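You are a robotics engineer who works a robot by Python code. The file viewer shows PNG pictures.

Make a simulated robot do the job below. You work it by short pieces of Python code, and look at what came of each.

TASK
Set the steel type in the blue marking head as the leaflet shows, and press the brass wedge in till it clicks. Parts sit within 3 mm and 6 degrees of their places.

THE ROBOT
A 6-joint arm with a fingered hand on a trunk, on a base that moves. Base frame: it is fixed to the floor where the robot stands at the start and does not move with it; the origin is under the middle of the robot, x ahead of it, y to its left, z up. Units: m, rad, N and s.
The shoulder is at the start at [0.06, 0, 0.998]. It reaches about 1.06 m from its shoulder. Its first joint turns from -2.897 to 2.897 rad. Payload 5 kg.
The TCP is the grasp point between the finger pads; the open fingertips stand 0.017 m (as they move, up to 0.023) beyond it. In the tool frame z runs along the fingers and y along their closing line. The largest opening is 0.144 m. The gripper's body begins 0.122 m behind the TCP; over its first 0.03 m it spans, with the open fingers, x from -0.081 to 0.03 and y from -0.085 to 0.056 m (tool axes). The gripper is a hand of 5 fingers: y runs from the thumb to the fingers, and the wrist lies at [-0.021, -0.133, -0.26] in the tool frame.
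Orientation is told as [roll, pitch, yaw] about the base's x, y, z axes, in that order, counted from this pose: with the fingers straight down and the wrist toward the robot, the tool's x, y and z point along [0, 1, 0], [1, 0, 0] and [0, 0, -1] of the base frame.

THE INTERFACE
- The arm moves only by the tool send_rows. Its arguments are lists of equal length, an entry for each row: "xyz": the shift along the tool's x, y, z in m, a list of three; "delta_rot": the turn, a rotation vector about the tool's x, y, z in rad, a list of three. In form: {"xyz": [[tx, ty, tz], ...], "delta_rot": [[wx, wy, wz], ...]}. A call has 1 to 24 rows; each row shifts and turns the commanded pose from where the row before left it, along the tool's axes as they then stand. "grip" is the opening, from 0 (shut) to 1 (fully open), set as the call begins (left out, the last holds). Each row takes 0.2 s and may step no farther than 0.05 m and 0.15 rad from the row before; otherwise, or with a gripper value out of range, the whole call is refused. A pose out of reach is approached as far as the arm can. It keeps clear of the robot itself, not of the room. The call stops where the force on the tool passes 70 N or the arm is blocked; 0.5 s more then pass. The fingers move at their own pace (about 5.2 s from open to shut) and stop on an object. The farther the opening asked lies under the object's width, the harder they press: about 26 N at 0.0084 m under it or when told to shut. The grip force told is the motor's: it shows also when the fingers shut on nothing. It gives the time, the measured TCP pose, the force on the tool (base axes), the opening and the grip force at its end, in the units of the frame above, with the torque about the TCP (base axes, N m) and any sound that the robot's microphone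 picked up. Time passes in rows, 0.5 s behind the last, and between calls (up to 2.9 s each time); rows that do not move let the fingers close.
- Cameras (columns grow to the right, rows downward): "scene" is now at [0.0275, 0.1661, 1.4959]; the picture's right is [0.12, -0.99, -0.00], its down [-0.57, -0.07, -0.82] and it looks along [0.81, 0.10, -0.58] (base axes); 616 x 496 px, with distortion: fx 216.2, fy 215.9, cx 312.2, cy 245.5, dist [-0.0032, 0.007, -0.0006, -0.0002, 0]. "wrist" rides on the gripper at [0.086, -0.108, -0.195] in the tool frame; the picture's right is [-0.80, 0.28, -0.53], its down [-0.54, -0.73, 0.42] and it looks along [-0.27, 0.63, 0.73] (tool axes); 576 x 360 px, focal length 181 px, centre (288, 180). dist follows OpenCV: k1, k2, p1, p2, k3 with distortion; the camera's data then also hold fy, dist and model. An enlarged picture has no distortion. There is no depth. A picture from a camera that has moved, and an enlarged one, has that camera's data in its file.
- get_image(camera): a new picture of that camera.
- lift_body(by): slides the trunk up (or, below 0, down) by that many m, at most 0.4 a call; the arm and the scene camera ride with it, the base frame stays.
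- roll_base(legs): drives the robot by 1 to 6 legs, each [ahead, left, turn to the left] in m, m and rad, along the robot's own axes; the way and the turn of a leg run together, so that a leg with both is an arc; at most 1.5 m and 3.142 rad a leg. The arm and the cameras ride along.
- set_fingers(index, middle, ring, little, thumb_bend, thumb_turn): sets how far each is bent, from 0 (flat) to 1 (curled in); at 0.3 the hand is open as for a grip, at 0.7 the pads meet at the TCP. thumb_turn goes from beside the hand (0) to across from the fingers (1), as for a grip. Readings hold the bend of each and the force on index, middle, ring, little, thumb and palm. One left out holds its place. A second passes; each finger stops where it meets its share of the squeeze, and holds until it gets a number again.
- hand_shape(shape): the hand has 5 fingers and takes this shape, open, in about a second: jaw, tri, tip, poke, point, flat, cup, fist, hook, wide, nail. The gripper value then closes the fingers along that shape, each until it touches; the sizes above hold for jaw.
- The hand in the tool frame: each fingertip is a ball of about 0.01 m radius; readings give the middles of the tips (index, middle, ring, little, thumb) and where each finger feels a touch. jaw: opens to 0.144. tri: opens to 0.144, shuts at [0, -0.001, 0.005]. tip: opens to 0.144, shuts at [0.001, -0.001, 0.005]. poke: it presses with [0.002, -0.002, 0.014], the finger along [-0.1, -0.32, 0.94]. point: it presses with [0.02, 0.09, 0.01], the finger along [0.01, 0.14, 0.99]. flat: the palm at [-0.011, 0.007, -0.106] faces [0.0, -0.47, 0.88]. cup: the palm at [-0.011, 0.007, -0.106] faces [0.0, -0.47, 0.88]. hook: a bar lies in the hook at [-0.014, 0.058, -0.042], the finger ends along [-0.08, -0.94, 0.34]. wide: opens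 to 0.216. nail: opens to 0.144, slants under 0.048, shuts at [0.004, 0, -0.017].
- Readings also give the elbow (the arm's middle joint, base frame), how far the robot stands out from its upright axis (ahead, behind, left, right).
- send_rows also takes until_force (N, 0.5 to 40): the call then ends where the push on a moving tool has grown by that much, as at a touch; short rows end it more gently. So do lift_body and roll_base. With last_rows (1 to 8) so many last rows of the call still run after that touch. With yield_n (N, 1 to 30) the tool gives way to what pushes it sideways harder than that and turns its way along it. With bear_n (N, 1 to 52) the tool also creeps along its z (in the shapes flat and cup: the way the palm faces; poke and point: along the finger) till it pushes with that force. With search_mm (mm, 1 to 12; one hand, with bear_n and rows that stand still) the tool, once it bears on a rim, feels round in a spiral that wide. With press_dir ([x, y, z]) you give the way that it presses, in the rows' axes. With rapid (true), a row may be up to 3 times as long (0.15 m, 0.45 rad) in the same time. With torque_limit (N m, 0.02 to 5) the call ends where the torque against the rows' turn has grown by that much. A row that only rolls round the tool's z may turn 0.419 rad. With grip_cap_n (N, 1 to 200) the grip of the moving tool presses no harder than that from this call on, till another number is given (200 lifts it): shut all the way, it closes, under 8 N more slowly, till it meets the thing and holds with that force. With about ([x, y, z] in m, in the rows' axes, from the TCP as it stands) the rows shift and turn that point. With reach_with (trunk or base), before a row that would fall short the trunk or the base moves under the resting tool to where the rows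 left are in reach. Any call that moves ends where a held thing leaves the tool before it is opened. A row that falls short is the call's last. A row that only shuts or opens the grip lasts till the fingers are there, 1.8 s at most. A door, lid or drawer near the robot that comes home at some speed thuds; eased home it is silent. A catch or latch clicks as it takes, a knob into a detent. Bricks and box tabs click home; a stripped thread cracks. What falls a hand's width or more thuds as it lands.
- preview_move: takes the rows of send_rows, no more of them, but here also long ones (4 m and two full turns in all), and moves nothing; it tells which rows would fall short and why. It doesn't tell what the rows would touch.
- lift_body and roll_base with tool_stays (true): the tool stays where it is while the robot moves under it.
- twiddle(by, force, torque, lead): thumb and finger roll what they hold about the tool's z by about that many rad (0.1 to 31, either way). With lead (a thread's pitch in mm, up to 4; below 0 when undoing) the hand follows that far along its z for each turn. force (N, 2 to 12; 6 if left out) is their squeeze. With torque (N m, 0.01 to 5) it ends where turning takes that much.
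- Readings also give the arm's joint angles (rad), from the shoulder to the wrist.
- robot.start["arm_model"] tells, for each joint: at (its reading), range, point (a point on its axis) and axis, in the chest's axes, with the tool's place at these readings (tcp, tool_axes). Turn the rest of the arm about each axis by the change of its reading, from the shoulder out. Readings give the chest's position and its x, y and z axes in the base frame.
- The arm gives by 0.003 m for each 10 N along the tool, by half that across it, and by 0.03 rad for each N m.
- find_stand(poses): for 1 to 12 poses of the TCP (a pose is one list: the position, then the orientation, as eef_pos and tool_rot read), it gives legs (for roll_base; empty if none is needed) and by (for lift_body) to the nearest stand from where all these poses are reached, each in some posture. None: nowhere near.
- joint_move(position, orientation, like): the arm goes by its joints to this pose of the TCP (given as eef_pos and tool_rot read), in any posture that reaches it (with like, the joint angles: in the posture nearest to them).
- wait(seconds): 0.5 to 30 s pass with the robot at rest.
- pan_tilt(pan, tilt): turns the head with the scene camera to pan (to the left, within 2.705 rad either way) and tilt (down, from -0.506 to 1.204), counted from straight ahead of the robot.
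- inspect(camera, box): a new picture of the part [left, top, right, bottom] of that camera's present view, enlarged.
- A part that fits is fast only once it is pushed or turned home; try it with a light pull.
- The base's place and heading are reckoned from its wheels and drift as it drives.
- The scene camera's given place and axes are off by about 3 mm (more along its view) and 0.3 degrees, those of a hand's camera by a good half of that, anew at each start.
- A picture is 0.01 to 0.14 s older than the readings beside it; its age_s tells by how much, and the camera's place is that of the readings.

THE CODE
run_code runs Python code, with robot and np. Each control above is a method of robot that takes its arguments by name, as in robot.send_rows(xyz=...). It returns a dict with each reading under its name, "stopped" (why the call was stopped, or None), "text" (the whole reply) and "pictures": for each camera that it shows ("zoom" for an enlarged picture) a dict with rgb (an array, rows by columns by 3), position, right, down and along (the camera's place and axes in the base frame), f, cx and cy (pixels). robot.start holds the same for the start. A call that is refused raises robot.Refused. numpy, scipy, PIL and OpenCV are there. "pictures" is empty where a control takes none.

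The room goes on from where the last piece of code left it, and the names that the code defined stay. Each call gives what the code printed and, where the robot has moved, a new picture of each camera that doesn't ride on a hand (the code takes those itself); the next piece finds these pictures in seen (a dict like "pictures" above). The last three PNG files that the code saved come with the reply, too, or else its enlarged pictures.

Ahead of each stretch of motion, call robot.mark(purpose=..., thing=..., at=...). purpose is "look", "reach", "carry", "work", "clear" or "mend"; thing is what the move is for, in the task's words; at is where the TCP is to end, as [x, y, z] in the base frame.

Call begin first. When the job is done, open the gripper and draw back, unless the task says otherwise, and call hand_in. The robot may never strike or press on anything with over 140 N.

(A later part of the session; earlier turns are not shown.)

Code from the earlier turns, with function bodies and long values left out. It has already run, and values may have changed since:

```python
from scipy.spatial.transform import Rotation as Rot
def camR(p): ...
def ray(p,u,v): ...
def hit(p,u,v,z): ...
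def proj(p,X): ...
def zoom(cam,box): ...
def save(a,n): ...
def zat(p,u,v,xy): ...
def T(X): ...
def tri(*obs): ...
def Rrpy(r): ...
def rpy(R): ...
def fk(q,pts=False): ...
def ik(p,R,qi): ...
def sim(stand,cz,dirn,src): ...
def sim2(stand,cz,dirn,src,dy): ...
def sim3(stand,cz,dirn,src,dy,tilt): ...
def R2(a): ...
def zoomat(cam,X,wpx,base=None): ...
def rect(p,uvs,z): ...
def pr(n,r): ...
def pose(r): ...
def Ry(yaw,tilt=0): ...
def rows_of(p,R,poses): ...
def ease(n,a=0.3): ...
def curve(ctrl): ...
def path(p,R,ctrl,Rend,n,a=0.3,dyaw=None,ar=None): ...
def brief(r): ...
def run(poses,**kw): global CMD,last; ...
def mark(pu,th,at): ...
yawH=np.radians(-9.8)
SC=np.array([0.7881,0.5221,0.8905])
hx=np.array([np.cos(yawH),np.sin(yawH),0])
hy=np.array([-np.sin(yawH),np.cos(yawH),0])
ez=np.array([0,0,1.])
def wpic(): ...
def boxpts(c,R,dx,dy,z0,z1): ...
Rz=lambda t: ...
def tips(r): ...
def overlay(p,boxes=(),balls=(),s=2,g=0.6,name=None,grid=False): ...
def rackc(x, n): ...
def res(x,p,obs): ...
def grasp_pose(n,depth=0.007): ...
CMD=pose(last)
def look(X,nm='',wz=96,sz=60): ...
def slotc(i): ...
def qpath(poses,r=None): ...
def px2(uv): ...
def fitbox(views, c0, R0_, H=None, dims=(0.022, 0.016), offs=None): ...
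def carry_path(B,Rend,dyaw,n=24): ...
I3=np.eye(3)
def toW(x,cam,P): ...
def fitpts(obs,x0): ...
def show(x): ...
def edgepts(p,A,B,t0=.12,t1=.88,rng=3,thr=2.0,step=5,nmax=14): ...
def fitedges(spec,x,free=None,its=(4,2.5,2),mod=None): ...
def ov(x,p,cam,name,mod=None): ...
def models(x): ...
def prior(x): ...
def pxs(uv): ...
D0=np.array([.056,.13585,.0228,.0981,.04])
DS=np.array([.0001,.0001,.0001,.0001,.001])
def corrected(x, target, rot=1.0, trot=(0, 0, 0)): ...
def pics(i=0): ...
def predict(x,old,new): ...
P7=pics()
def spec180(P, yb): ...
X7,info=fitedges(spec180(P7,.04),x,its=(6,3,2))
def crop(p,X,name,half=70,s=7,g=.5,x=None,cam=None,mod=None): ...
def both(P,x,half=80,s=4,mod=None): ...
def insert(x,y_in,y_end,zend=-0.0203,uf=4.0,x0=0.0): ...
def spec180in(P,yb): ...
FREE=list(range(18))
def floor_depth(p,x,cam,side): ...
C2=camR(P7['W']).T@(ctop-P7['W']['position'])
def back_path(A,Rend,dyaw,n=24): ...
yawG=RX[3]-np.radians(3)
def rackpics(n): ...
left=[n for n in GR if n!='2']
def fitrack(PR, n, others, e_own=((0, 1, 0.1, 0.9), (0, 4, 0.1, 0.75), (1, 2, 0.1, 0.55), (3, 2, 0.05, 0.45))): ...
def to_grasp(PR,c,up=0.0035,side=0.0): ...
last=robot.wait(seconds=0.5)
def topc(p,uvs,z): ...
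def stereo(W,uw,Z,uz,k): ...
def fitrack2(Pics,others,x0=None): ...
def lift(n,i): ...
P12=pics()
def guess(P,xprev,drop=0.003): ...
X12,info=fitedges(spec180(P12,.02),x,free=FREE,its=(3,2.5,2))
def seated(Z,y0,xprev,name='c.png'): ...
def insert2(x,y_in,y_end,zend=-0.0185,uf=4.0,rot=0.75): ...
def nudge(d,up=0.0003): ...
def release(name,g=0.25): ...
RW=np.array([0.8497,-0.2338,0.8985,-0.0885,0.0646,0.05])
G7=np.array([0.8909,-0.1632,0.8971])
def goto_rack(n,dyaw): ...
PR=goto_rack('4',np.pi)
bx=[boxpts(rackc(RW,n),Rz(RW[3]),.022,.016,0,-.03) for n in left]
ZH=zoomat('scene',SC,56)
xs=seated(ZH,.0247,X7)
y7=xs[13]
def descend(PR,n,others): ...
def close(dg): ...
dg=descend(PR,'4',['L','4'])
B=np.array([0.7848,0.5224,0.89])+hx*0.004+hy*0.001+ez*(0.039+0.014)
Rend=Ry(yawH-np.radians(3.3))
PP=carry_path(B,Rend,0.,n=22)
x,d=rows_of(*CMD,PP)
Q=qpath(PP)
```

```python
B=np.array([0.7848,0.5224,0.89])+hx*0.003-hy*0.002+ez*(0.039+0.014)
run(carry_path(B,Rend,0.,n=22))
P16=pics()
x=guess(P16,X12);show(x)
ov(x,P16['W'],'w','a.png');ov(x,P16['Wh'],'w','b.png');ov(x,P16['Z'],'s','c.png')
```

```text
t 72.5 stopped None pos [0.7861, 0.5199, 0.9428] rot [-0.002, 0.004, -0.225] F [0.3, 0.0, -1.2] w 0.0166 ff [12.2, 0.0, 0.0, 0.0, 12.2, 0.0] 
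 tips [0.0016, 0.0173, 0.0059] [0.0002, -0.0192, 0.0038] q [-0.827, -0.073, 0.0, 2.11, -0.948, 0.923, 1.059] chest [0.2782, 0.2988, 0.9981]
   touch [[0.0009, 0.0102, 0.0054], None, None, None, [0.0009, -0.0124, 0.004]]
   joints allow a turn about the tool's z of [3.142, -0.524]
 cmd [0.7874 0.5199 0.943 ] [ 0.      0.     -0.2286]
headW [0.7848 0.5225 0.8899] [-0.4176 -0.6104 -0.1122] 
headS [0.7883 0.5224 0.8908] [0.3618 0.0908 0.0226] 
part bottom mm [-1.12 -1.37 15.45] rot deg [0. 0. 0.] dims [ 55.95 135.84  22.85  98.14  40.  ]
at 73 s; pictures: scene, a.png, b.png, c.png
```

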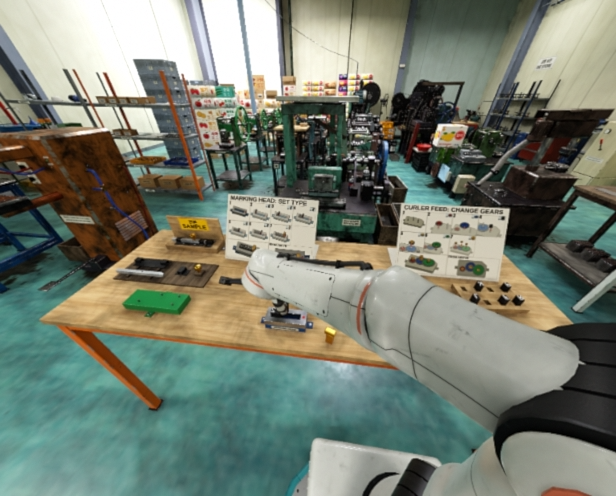

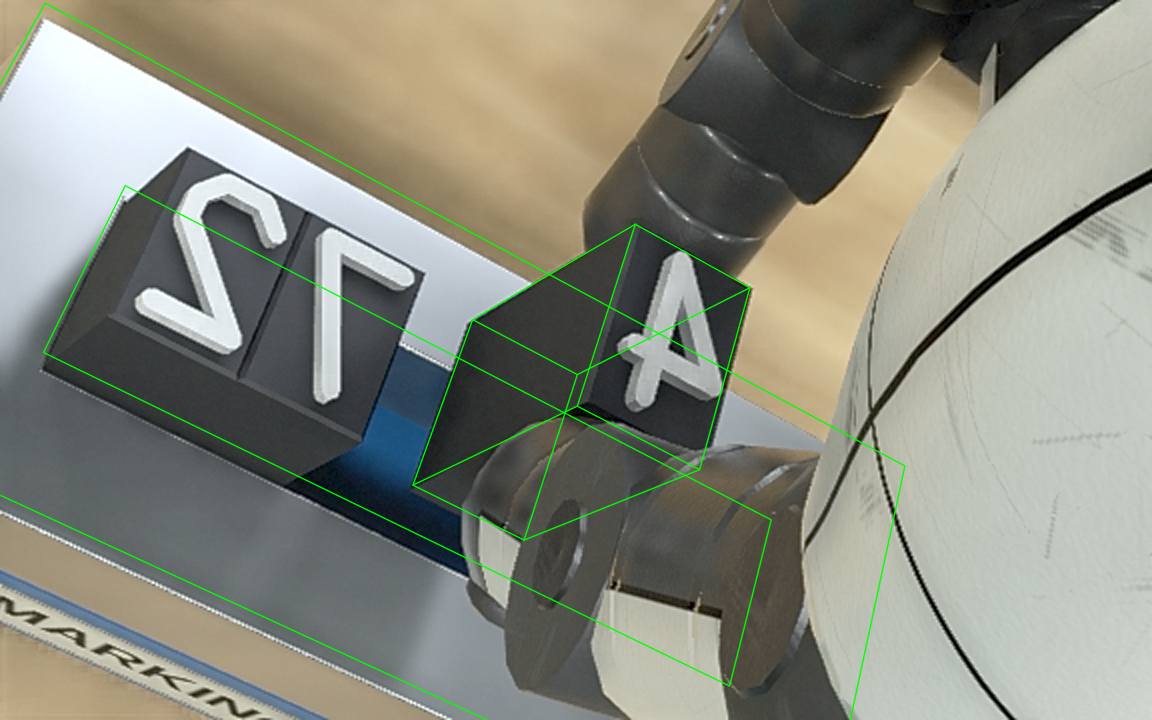

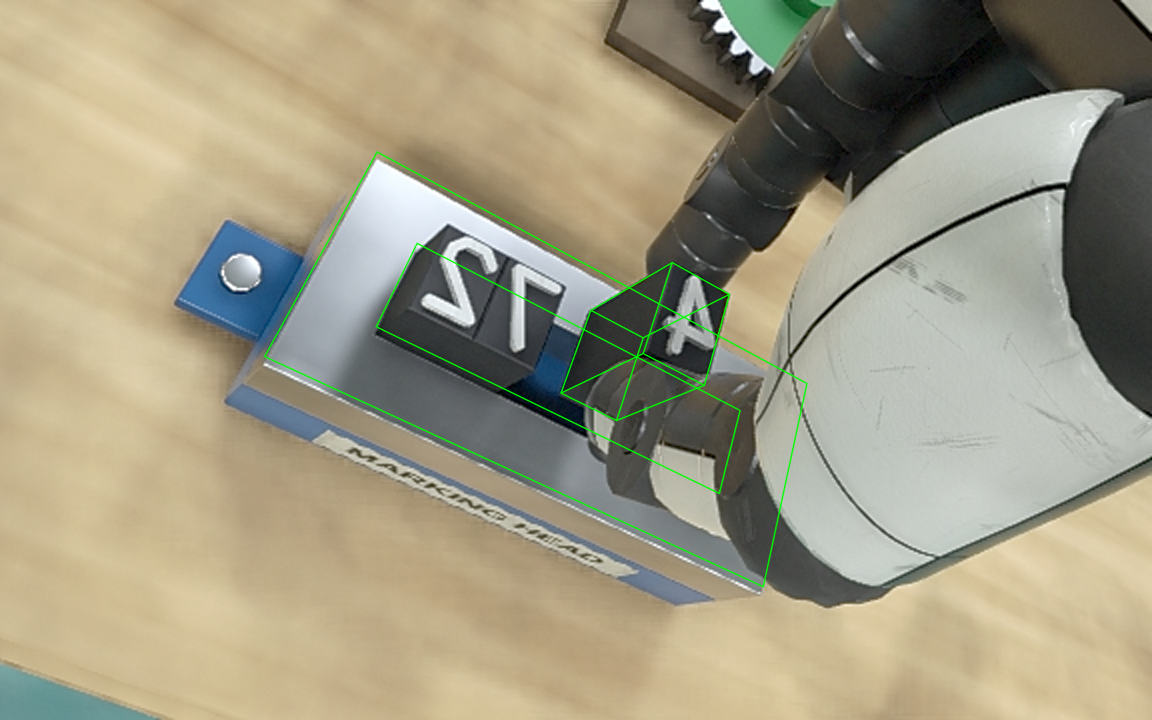

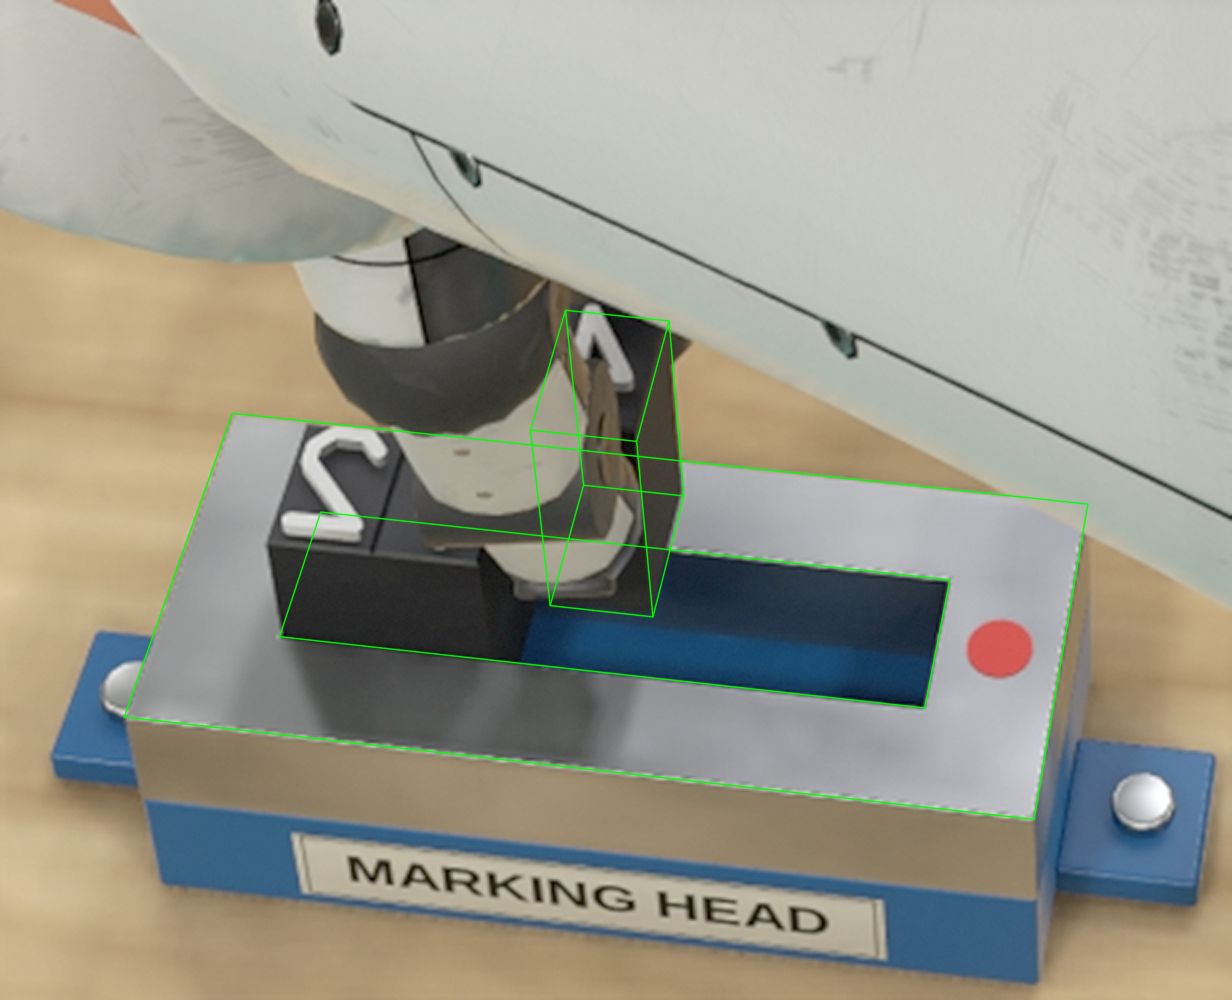

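```python
def spec0(P,yb,yl):
    # hand not turned; yb held type's place, yl last seated type's place
    th=(yb-.008+.068)/.136;ts=(yb-.008+.049)/.098
    return [(P['Wh'],'w','head',[(0,3),(3,2,.05,.92),(0,1,.03,(.068-yb-.02)/.136)]),
    (P['W'],'w','head',[(3,2,.05,.7),(0,1,.03,(.068-yb-.01)/.136)]),(P['W'],'w','slot',[(3,2,(.049-yl+.012)/.098,(.049-yb+.002)/.098)]),
    (P['Zh'],'s','head',[(3,2),(2,1,.05,.8),(1,0,.12,th-.04),(3,0)]),(P['Zh'],'s','slot',[(2,3,.05,ts),(2,1),(1,0,.05,ts-.04)]),
    (P['W'],'w','type',[(0,1),(0,3),(0,4),(4,7),(3,7),(1,2,.15,.9),(7,6,.08,.4)]),(P['Z'],'s','type',[(1,5,.3,.9),(5,6),(2,6,.65,.9),(6,7,.08,.8),(1,2)])]
x=guess(P16,X12);x[:3]+=-hx*0.0015-hy*0.0008;x[12:15]+=[.0015,.0008,0];x[3:5]=0
X16,info=fitedges(spec0(P16,-.001,.0246),x,free=FREE,its=(5,3,2));show(X16);print(info)
def inhand(x,P):
    c=toW(x,'w',models(x)['type'][:4].mean(0))[0];W=P['W'];return (c-(W['position']+camR(W)@C2))*1e3
print(inhand(X16,P16),inhand(X12,P12))
both(P16,X16);ov(X16,P16['W'],'w','c.png')
```

```text
headW [0.7836 0.522  0.8877] [0.788  0.0481 0.013 ] 
headS [0.7879 0.5223 0.8914] [ 0.0361  0.1747 -0.2618] 
part bottom mm [ 0.32 -0.76 15.55] rot deg [0.58 1.19 0.38] dims [ 55.95 135.84  22.85  98.14  40.  ]
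[('w', 'head', (0, 3), 14, -0.28, 0.3), ('w', 'head', (3, 2), 14, -0.46, 0.68), ('w', 'head', (0, 1), 14, -0.18, 0.08), ('w', 'head', (3, 2), 14, -0.26, 0.09), ('w', 'head', (0, 1), 14, 0.05, 0.15), ('w', 'slot', (3, 2), 12, 0.98, 0.07), ('s', 'head', (3, 2), 13, -0.05, 1.03), ('s', 'head', (2, 1), 14, -0.14, 0.19), ('s', 'head', (1, 0), 14, 0.06, 0.1), ('s', 'head', (3, 0), 14, -0.24, 0.4), ('s', 'slot', (2, 3), 14, 0.12, 0.08), ('s', 'slot', (2, 1), 8, 0.24, 0.07), ('s', 'slot', (1, 0), 14, -0.25, 0.18), ('w', 'type', (0, 1), 7, 0.44, 0.33), ('w', 'type', (0, 3), 14, -0.05, 0.21), ('w', 'type', (0, 4), 14, 0.55, 0.63), ('w', 'type', (4, 7), 13, 0.41, 0.22), ('w', 'type', (3, 7), 11, -0.54, 1.0), ('w', 'type', (1, 2), 12, -0.51, 0.2), ('s', 'type', (1, 5), 10, 0.21, 0.29), ('s', 'type', (5, 6), 9, -0.96, 0.15), ('s', 'type', (2, 6), 4, 0.26, 0.29), ('s', 'type', (6, 7), 3, 0.6, 0.54), ('s', 'type', (1, 2), 8, 0.13, 0.12)]
[ 1.0015 -1.4167 -5.39  ] [ 0.7565  0.1605 -2.4761]
at 73 s; pictures: a.png, b.png, c.png
```

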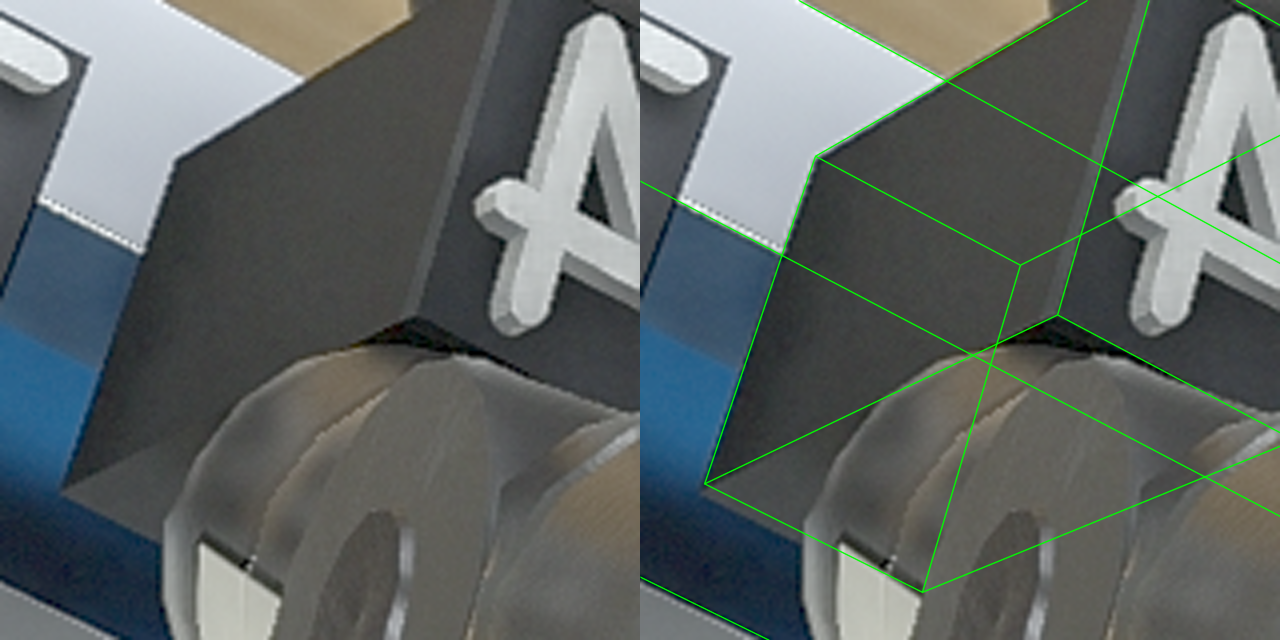

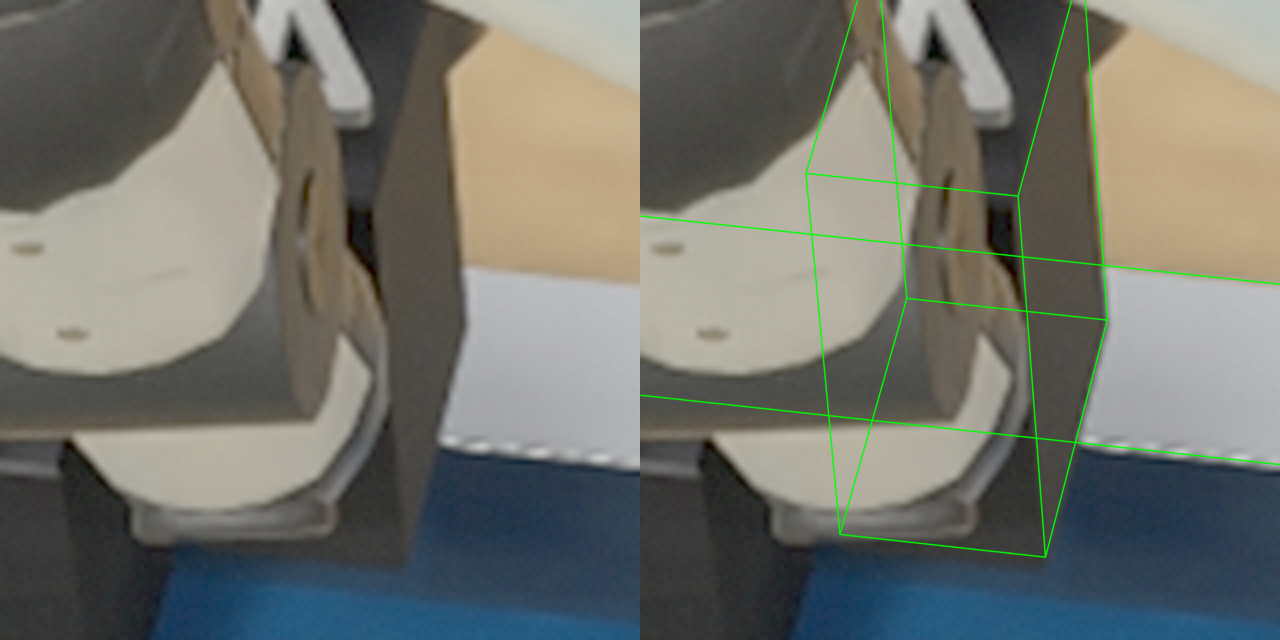

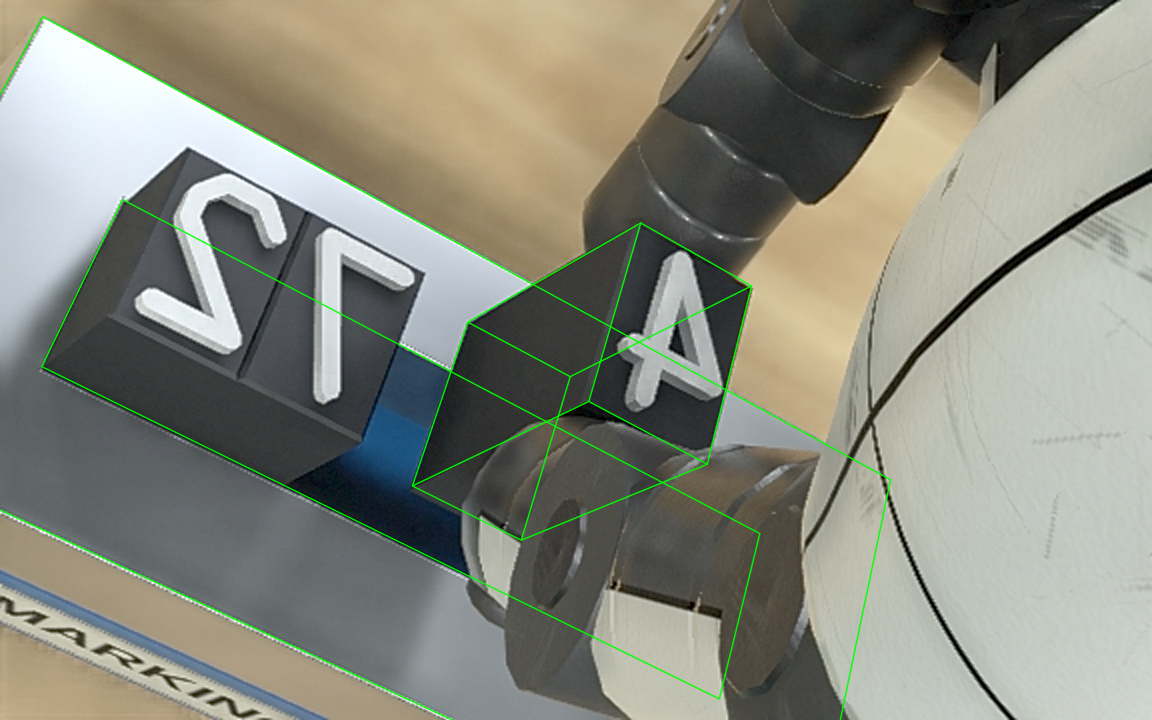

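```python
CH=0.0006
SEAT={'y0':0.0407+.008,'y1':y7-.008}
def models(x):
    d=x[18:23];Rp=Rot.from_rotvec(x[15:18]).as_matrix()
    return {'head':boxpts(np.zeros(3),I3,d[0],d[1],0,-.02),'slot':boxpts(np.zeros(3),I3,d[2],d[3],0,-.02),
     'type':boxpts(x[12:15],Rp,x[23],x[24],x[25]-CH,x[26]),'ttop':boxpts(x[12:15],Rp,x[23]-2*CH,x[24]-2*CH,x[25],0)[:4],
     'row':boxpts(np.array([0,(SEAT['y0']+SEAT['y1'])/2,-.018]),I3,.022,SEAT['y0']-SEAT['y1'],.04-CH,.018)}
def prior(x): return np.r_[x[3:5]/.002,x[9:11]/.002,(x[8]-0.891)/0.001,(x[18:23]-D0)/DS,x[15:18]/0.1,(x[23:27]-[.022,.016,.04,.0003])/.0003]
def spec0(P,yb,yl):
    th=(yb-.008+.068)/.136;ts=(yb-.008+.049)/.098
    return [(P['Wh'],'w','head',[(0,3),(3,2,.05,.8),(0,1,.03,(.068-yb-.02)/.136),(2,6),(3,7)]),
    (P['W'],'w','head',[(3,2,.05,.7),(0,1,.03,(.068-yb-.01)/.136)]),(P['W'],'w','row',[(0,1),(1,2,.05,.4),(0,4)]),
    (P['Zh'],'s','head',[(3,2,.45,.95),(2,1,.05,.8),(1,0,.12,th-.04),(3,0)]),(P['Zh'],'s','slot',[(2,3,.05,ts),(2,1),(1,0,.05,ts-.04)]),
    (P['W'],'w','type',[(0,1),(0,4),(4,7),(3,7,.05,.25),(3,7,.72,.95),(1,2,.15,.9),(7,6,.08,.4)]),(P['W'],'w','ttop',[(0,3)]),
    (P['Z'],'s','type',[(1,5,.3,.9),(5,6),(2,6,.65,.9),(6,7,.08,.8)])]
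def spec180(P,yb):
    ts=(yb-.008+.049)/.098;th=(yb-.008+.068)/.136
    return [(P['Wh'],'w','head',[(2,1),(1,0,.05,min(.9,th+.12)),(2,3,.05,th-.06)]),(P['Wh'],'w','slot',[(2,1),(1,0,.05,ts-.05),(2,3,.05,ts-.05)]),
    (P['W'],'w','head',[(1,0,.05,min(.9,th+.12)),(2,3,.05,th-.06)]),(P['W'],'w','slot',[(1,0,.05,ts-.05),(2,3,.05,ts-.03),(2,1)]),
    (P['Zh'],'s','head',[(3,2),(2,1),(1,0,.05,th-.04),(3,0,.05,.4)]),(P['Zh'],'s','slot',[(2,3,.05,ts),(2,1),(1,0,.05,ts-.04)]),
    (P['W'],'w','type',[(2,3),(2,6),(6,5),(1,5,.05,.25),(1,5,.6,.95),(3,0,.15,.9),(5,4,.08,.4)]),(P['W'],'w','ttop',[(2,1)]),(P['Z'],'s','type',[(1,5,.25,.9),(5,6),(2,6,.5,.9),(6,7,.08,.45)])]
def ext(x): return np.r_[x[:23],.022,.016,.04,.0003]
for nm,P,X,yb in (('2',P7,X7,.04),('7',P12,X12,.02)):
    x,info=fitedges(spec180(P,yb),ext(X),free=FREE+[23,24,26],its=(3,2.5,2));show(x);print(x[23:]*1e3,[i for i in info if i[1][0]=='t'],inhand(x,P))
x=ext(X16);x[14]-=.0005
x,info=fitedges(spec0(P16,-.001,.0246),x,free=FREE+[23,24,26],its=(4,3,2));show(x);print(x[23:]*1e3,info,inhand(x,P16))
X16=x
both(P16,X16);ov(X16,P16['W'],'w','c.png')
```

```text
headW [0.7847 0.5224 0.8896] [-0.0097 -0.0866 -0.3466] 
headS [0.7881 0.5225 0.891 ] [ 0.0262  0.0371 -0.1243] 
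part bottom mm [-0.56 41.16  2.32] rot deg [ 0.38 -0.44  0.27] dims [ 55.95 135.84  22.85  98.14  40.  ]
[21.9993 16.1054 40.      0.1059] [('w', 'type', (2, 3), 10, -0.08, 0.53), ('w', 'type', (2, 6), 11, -0.21, 0.16), ('w', 'type', (6, 5), 13, 0.02, 0.11), ('w', 'type', (1, 5), 3, -0.13, 0.04), ('w', 'type', (1, 5), 4, 0.04, 0.06), ('w', 'type', (3, 0), 14, -0.02, 0.04), ('w', 'type', (5, 4), 4, -0.08, 0.02), ('w', 'ttop', (2, 1), 13, 0.05, 0.04), ('s', 'type', (1, 5), 9, -0.04, 0.21), ('s', 'type', (5, 6), 9, -0.03, 0.1), ('s', 'type', (2, 6), 4, -0.09, 0.16), ('s', 'type', (6, 7), 3, -1.08, 0.91)] [ 0.0533 -0.2046 -0.4678]
headW [0.7846 0.5226 0.8894] [-0.0099 -0.186  -0.2678] 
headS [0.7883 0.5224 0.8909] [ 0.0877  0.0408 -0.128 ] 
part bottom mm [-0.41 20.28  8.88] rot deg [0.66 0.97 1.4 ] dims [ 55.95 135.84  22.85  98.14  40.  ]
[22.036  16.0847 40.      0.0713] [('w', 'type', (2, 3), 7, -0.37, 0.93), ('w', 'type', (2, 6), 12, -0.19, 0.43), ('w', 'type', (6, 5), 13, 0.02, 0.13), ('w', 'type', (1, 5), 2, -0.37, 0.47), ('w', 'type', (1, 5), 6, 0.01, 0.1), ('w', 'type', (3, 0), 13, -0.03, 0.09), ('w', 'type', (5, 4), 4, -0.08, 0.04), ('w', 'ttop', (2, 1), 13, -0.02, 0.05), ('s', 'type', (1, 5), 10, -0.16, 0.09), ('s', 'type', (5, 6), 9, 0.05, 0.24), ('s', 'type', (2, 6), 5, -0.21, 0.13), ('s', 'type', (6, 7), 3, -0.41, 0.09)] [ 0.9376 -0.0789 -2.9173]
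headW [0.7833 0.522  0.8888] [-0.0227  0.203  -0.1475] 
headS [0.7877 0.5224 0.8914] [0.0132 0.012  0.0142] 
part bottom mm [-0.43 -0.77 15.82] rot deg [0.26 0.91 0.07] dims [ 55.95 135.84  22.85  98.14  40.  ]
[22.1412 16.129  40.     -0.1852] [('w', 'head', (0, 3), 14, -0.0, 0.24), ('w', 'head', (3, 2), 14, -0.43, 0.65), ('w', 'head', (0, 1), 14, -0.13, 0.06), ('w', 'head', (2, 6), 3, -0.66, 0.18), ('w', 'head', (3, 7), 2, 0.13, 0.27), ('w', 'head', (3, 2), 14, -0.1, 0.08), ('w', 'head', (0, 1), 14, 0.27, 0.1), ('w', 'row', (0, 1), 14, 0.08, 0.93), ('w', 'row', (1, 2), 6, -0.38, 0.02), ('w', 'row', (0, 4), 6, 0.5, 0.11), ('s', 'head', (3, 2), 12, -0.06, 0.62), ('s', 'head', (2, 1), 14, -0.03, 0.08), ('s', 'head', (1, 0), 14, -0.04, 0.1), ('s', 'head', (3, 0), 14, -0.12, 0.48), ('s', 'slot', (2, 3), 14, 0.35, 0.09), ('s', 'slot', (2, 1), 8, 0.35, 0.03), ('s', 'slot', (1, 0), 14, -0.14, 0.16), ('w', 'type', (0, 1), 9, -0.25, 0.97), ('w', 'type', (0, 4), 14, -0.02, 0.08), ('w', 'type', (4, 7), 13, -0.07, 0.08), ('w', 'type', (3, 7), 3, -0.3, 1.09), ('w', 'type', (3, 7), 4, 0.17, 0.07), ('w', 'type', (1, 2), 14, -0.09, 0.33), ('w', 'type', (7, 6), 4, -0.18, 0.05), ('w', 'ttop', (0, 3), 13, 0.06, 0.05), ('s', 'type', (1, 5), 10, 0.12, 0.17), ('s', 'type', (5, 6), 9, 0.04, 0.14), ('s', 'type', (2, 6), 4, -0.23, 0.15), ('s', 'type', (6, 7), 5, -0.63, 0.17)] [ 0.0683 -0.3644 -4.3196]
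at 73 s; pictures: a.png, b.png, c.png
```

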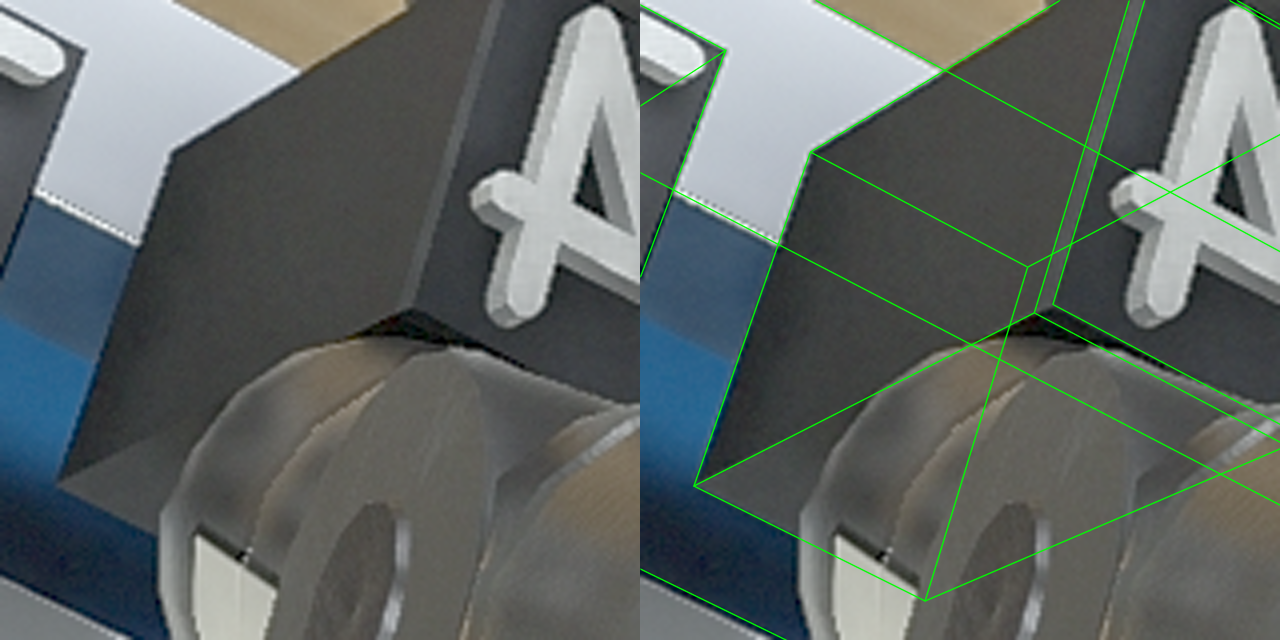

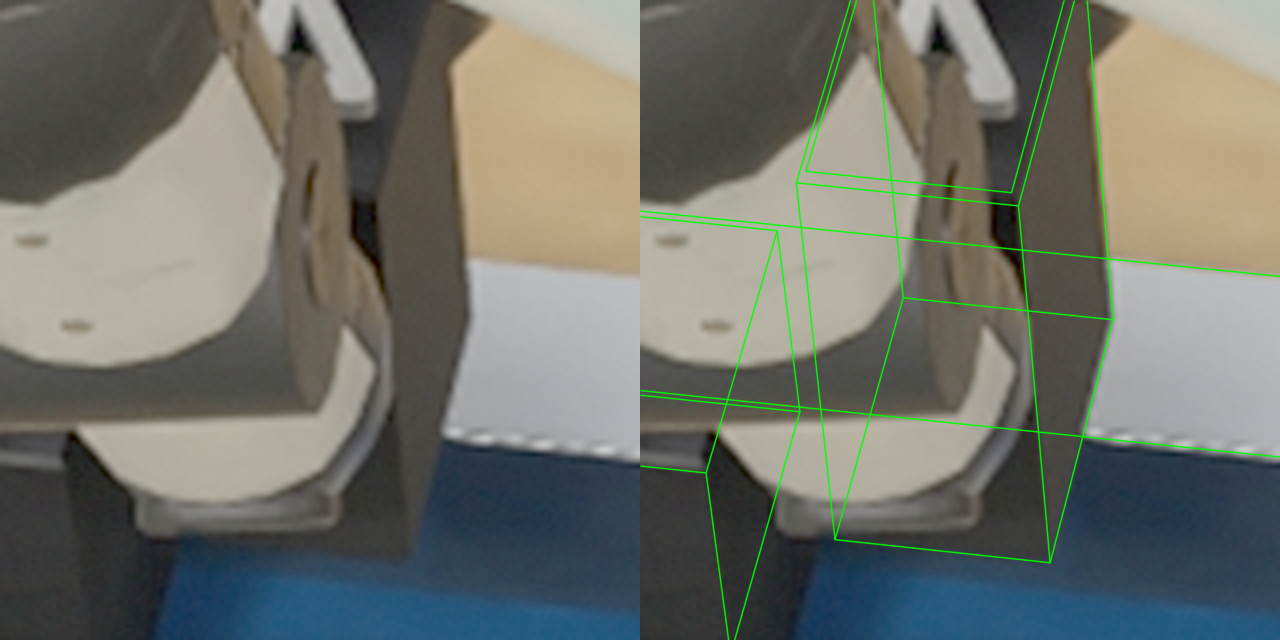

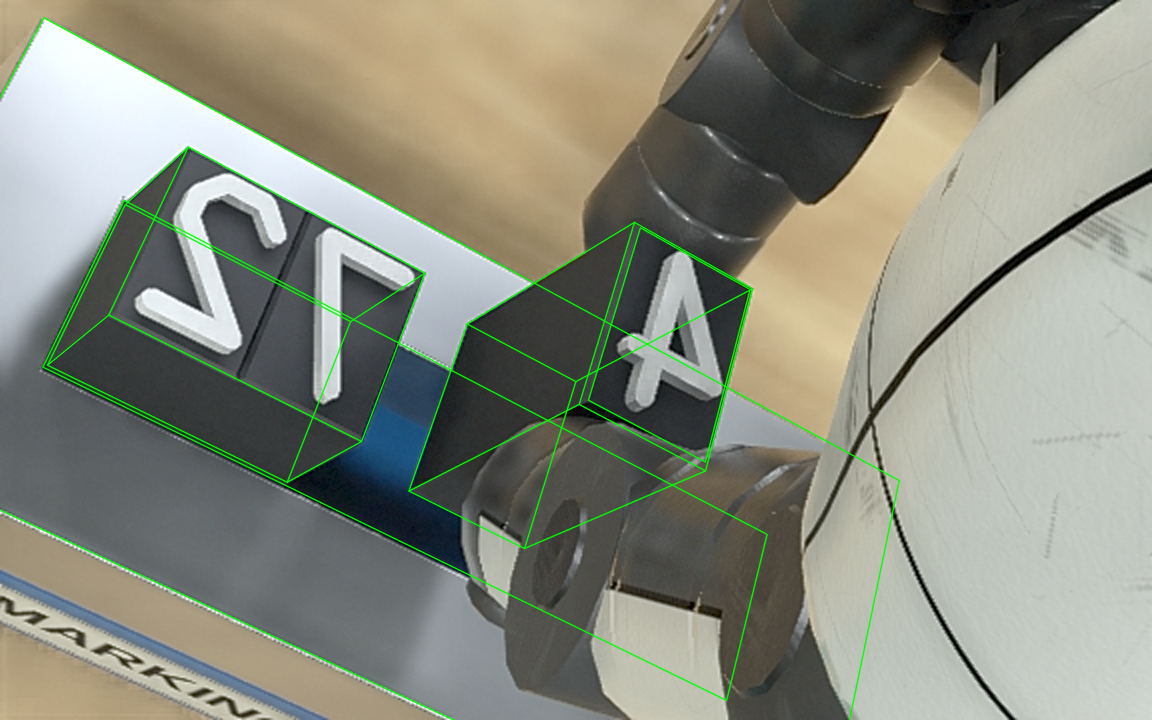

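```python
X16[23:]=[.02205,.0161,.04,0]
old=CMD;pt,Rt=corrected(X16,[0,y7-.016-.0018,.0025],rot=.8)
run(path(*CMD,[pt+ez*0.005,pt],Rt,5))
P17=pics();x=predict(X16,old,CMD)
X17,info=fitedges(spec0(P17,.007,.0246),x,free=FREE,its=(5,3,2));show(X17);print(info,inhand(X17,P17))
both(P17,X17);ov(X17,P17['W'],'w','c.png')
```

```text
t 73.9 stopped None pos [0.7875, 0.5269, 0.9305] rot [-0.006, -0.012, -0.232] F [0.3, 0.1, -0.3] w 0.0166 ff [12.1, 0.0, 0.0, 0.0, 12.2, 0.0] 
 tips [0.0016, 0.0173, 0.0059] [0.0002, -0.0192, 0.0038] q [-0.848, -0.045, 0.0, 2.121, -0.997, 0.909, 1.143] chest [0.2782, 0.2989, 0.9981]
   touch [[0.0017, 0.0101, 0.0061], None, None, None, [0.0006, -0.0122, 0.0037]]
   joints allow a turn about the tool's z of [3.142, -0.524]
 cmd [0.7887 0.5275 0.9297] [-0.0029 -0.0129 -0.2295]
headW [0.7841 0.5212 0.8883] [-0.0467  0.2091 -0.1955] 
headS [0.7878 0.5225 0.8913] [ 0.0168  0.0235 -0.0173] 
part bottom mm [-0.06  6.36  2.56] rot deg [ 0.05  0.22 -0.55] dims [ 55.95 135.84  22.85  98.14  40.  ]
[('w', 'head', (0, 3), 14, -0.19, 0.22), ('w', 'head', (3, 2), 14, -0.3, 0.6), ('w', 'head', (0, 1), 13, -0.15, 0.07), ('w', 'head', (2, 6), 3, -0.68, 0.01), ('w', 'head', (3, 7), 1, 0.72, 0.0), ('w', 'head', (3, 2), 14, 0.02, 0.4), ('w', 'head', (0, 1), 14, 0.27, 0.11), ('w', 'row', (0, 1), 14, -0.11, 0.5), ('w', 'row', (1, 2), 6, 0.34, 0.44), ('w', 'row', (0, 4), 7, 0.07, 0.14), ('s', 'head', (3, 2), 12, 0.0, 0.61), ('s', 'head', (2, 1), 9, -0.09, 0.52), ('s', 'head', (1, 0), 2, 0.26, 1.59), ('s', 'head', (3, 0), 14, -0.13, 0.46), ('s', 'slot', (2, 3), 14, 0.33, 0.07), ('s', 'slot', (2, 1), 7, 0.33, 0.05), ('s', 'slot', (1, 0), 12, -0.14, 0.36), ('w', 'type', (0, 1), 9, -0.27, 0.94), ('w', 'type', (0, 4), 11, 0.03, 0.17), ('w', 'type', (4, 7), 4, -1.13, 1.01),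 ('w', 'type', (3, 7), 3, -0.73, 1.1), ('w', 'type', (3, 7), 4, 0.3, 0.14), ('w', 'type', (1, 2), 13, -0.08, 0.04), ('w', 'type', (7, 6), 4, 0.09, 0.09), ('w', 'ttop', (0, 3), 13, 0.09, 0.05), ('s', 'type', (1, 5), 6, 0.13, 0.53), ('s', 'type', (5, 6), 9, -0.08, 0.09), ('s', 'type', (2, 6), 3, -0.09, 0.19), ('s', 'type', (6, 7), 3, -0.59, 0.21)] [ 0.1694 -0.2909 -4.1331]
at 74 s; pictures: scene, a.png, b.png, c.png
```

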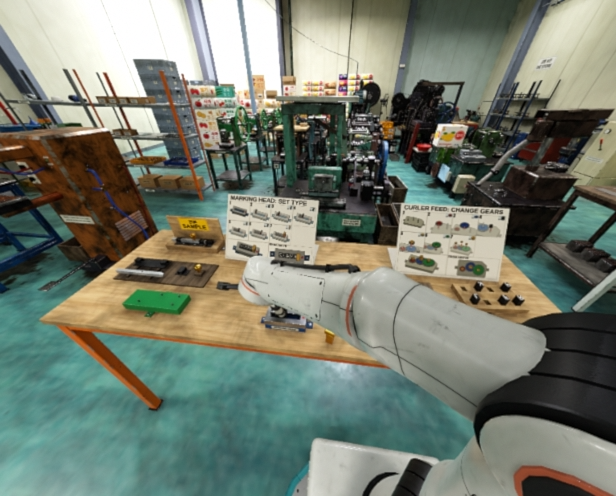

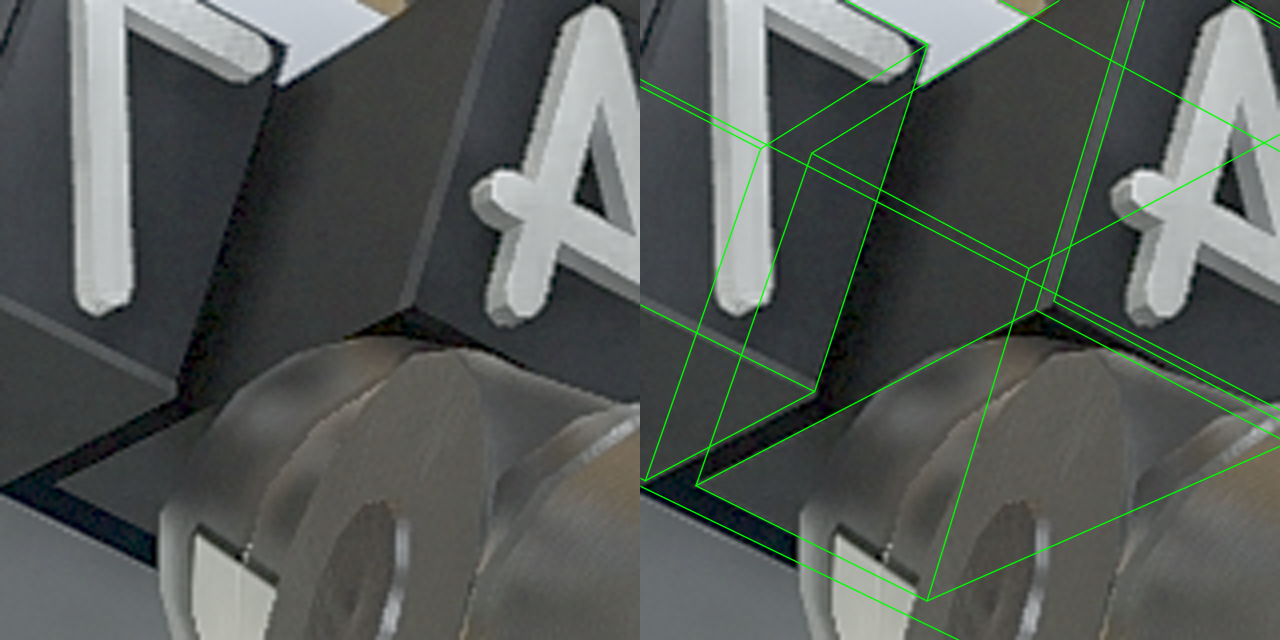

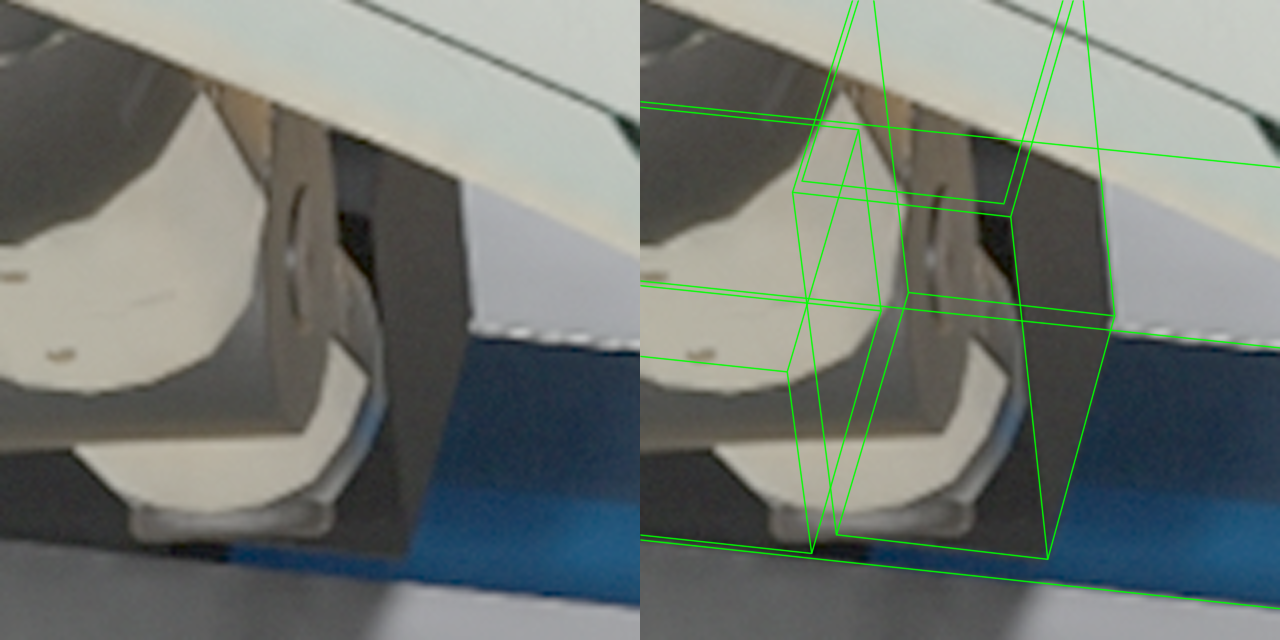

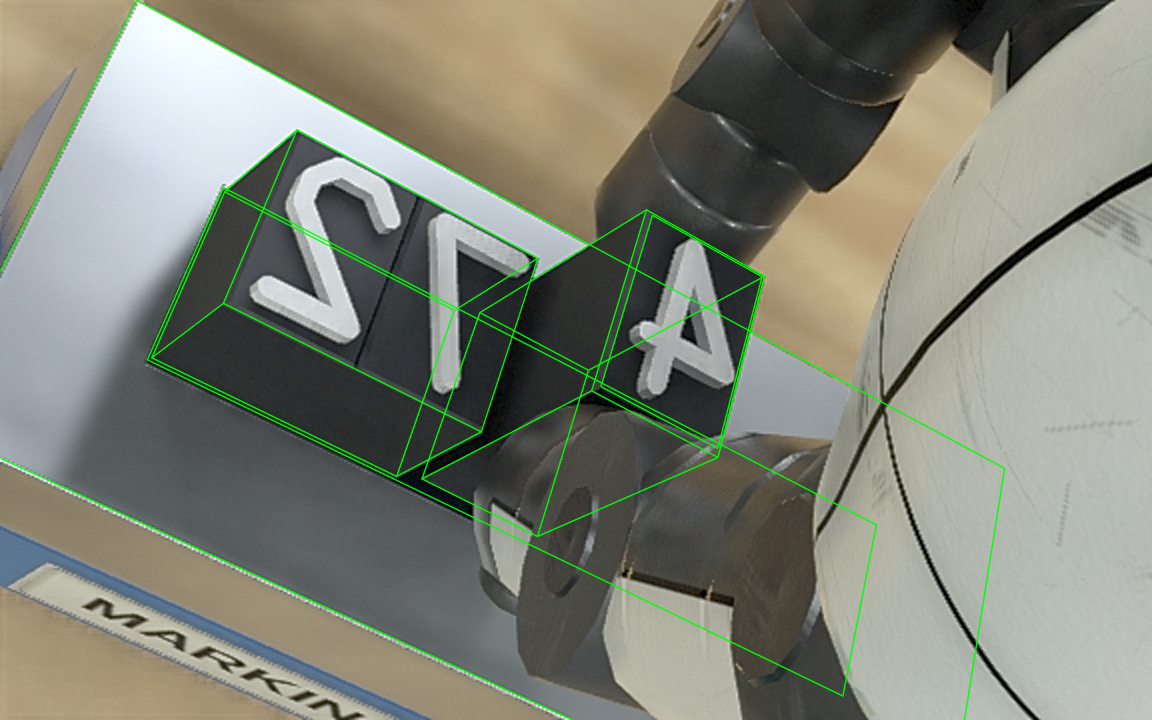

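```python
def insert3(x,y_end,zend=-0.018,uf=4.0,rot=0.5):
    z0=x[14];ps=[]
    for z in [z0-0.001,0.0,-0.0018,-0.0045,-0.008,-0.0115,-0.014,-0.0158,-0.017,zend]:
        ps.append(corrected(x,[0,np.interp(-z,[0.002,0.0145],[x[13],y_end]),z],rot=rot))
    return run(ps,until_force=uf)
old=CMD
insert3(X17,y7-.016+.0002)
P18=pics();x=guess(P18,X17,drop=.004);show(x)
ov(x,P18['W'],'w','a.png');overlay(P18['W'],name='b.png');
```

```text
t 76.8 stopped stopped in row 10: the force on the tool changed by as much as was asked; the commanded pose now lies on the row's line, as far along as the tool got pos [0.7882, 0.529, 0.9102] rot [-0.002, -0.012, -0.223] F [-2.1, 1.9, 0.2] w 0.0165 ff [11.6, 0.0, 0.0, 0.1, 13.0, 0.1] 
 tips [0.0016, 0.0173, 0.0059] [0.0008, -0.0209, 0.0044] q [-0.85, -0.014, 0.0, 2.142, -1.019, 0.862, 1.201] chest [0.278, 0.2989, 0.9981]
   touch [[0.0009, 0.0108, 0.0064], None, None, None, [0.0008, -0.012, 0.0042]]
   joints allow a turn about the tool's z of [3.142, -0.524]
   stopped in row 10 the force on the tool changed by as much as was asked; the commanded pose now lies on the row's line, as far along as the tool got
 cmd [0.7882 0.529  0.9102] [-0.002 -0.012 -0.223]
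headW [0.7841 0.5212 0.8883] [-0.0467  0.2091 -0.1955] 
headS [0.7878 0.5225 0.8913] [ 0.0168  0.0235 -0.0173] 
part bottom mm [  0.53   8.49 -17.08] rot deg [0. 0. 0.] dims [ 55.95 135.84  22.85  98.14  40.  ]
at 77 s; pictures: scene, a.png, b.png
```

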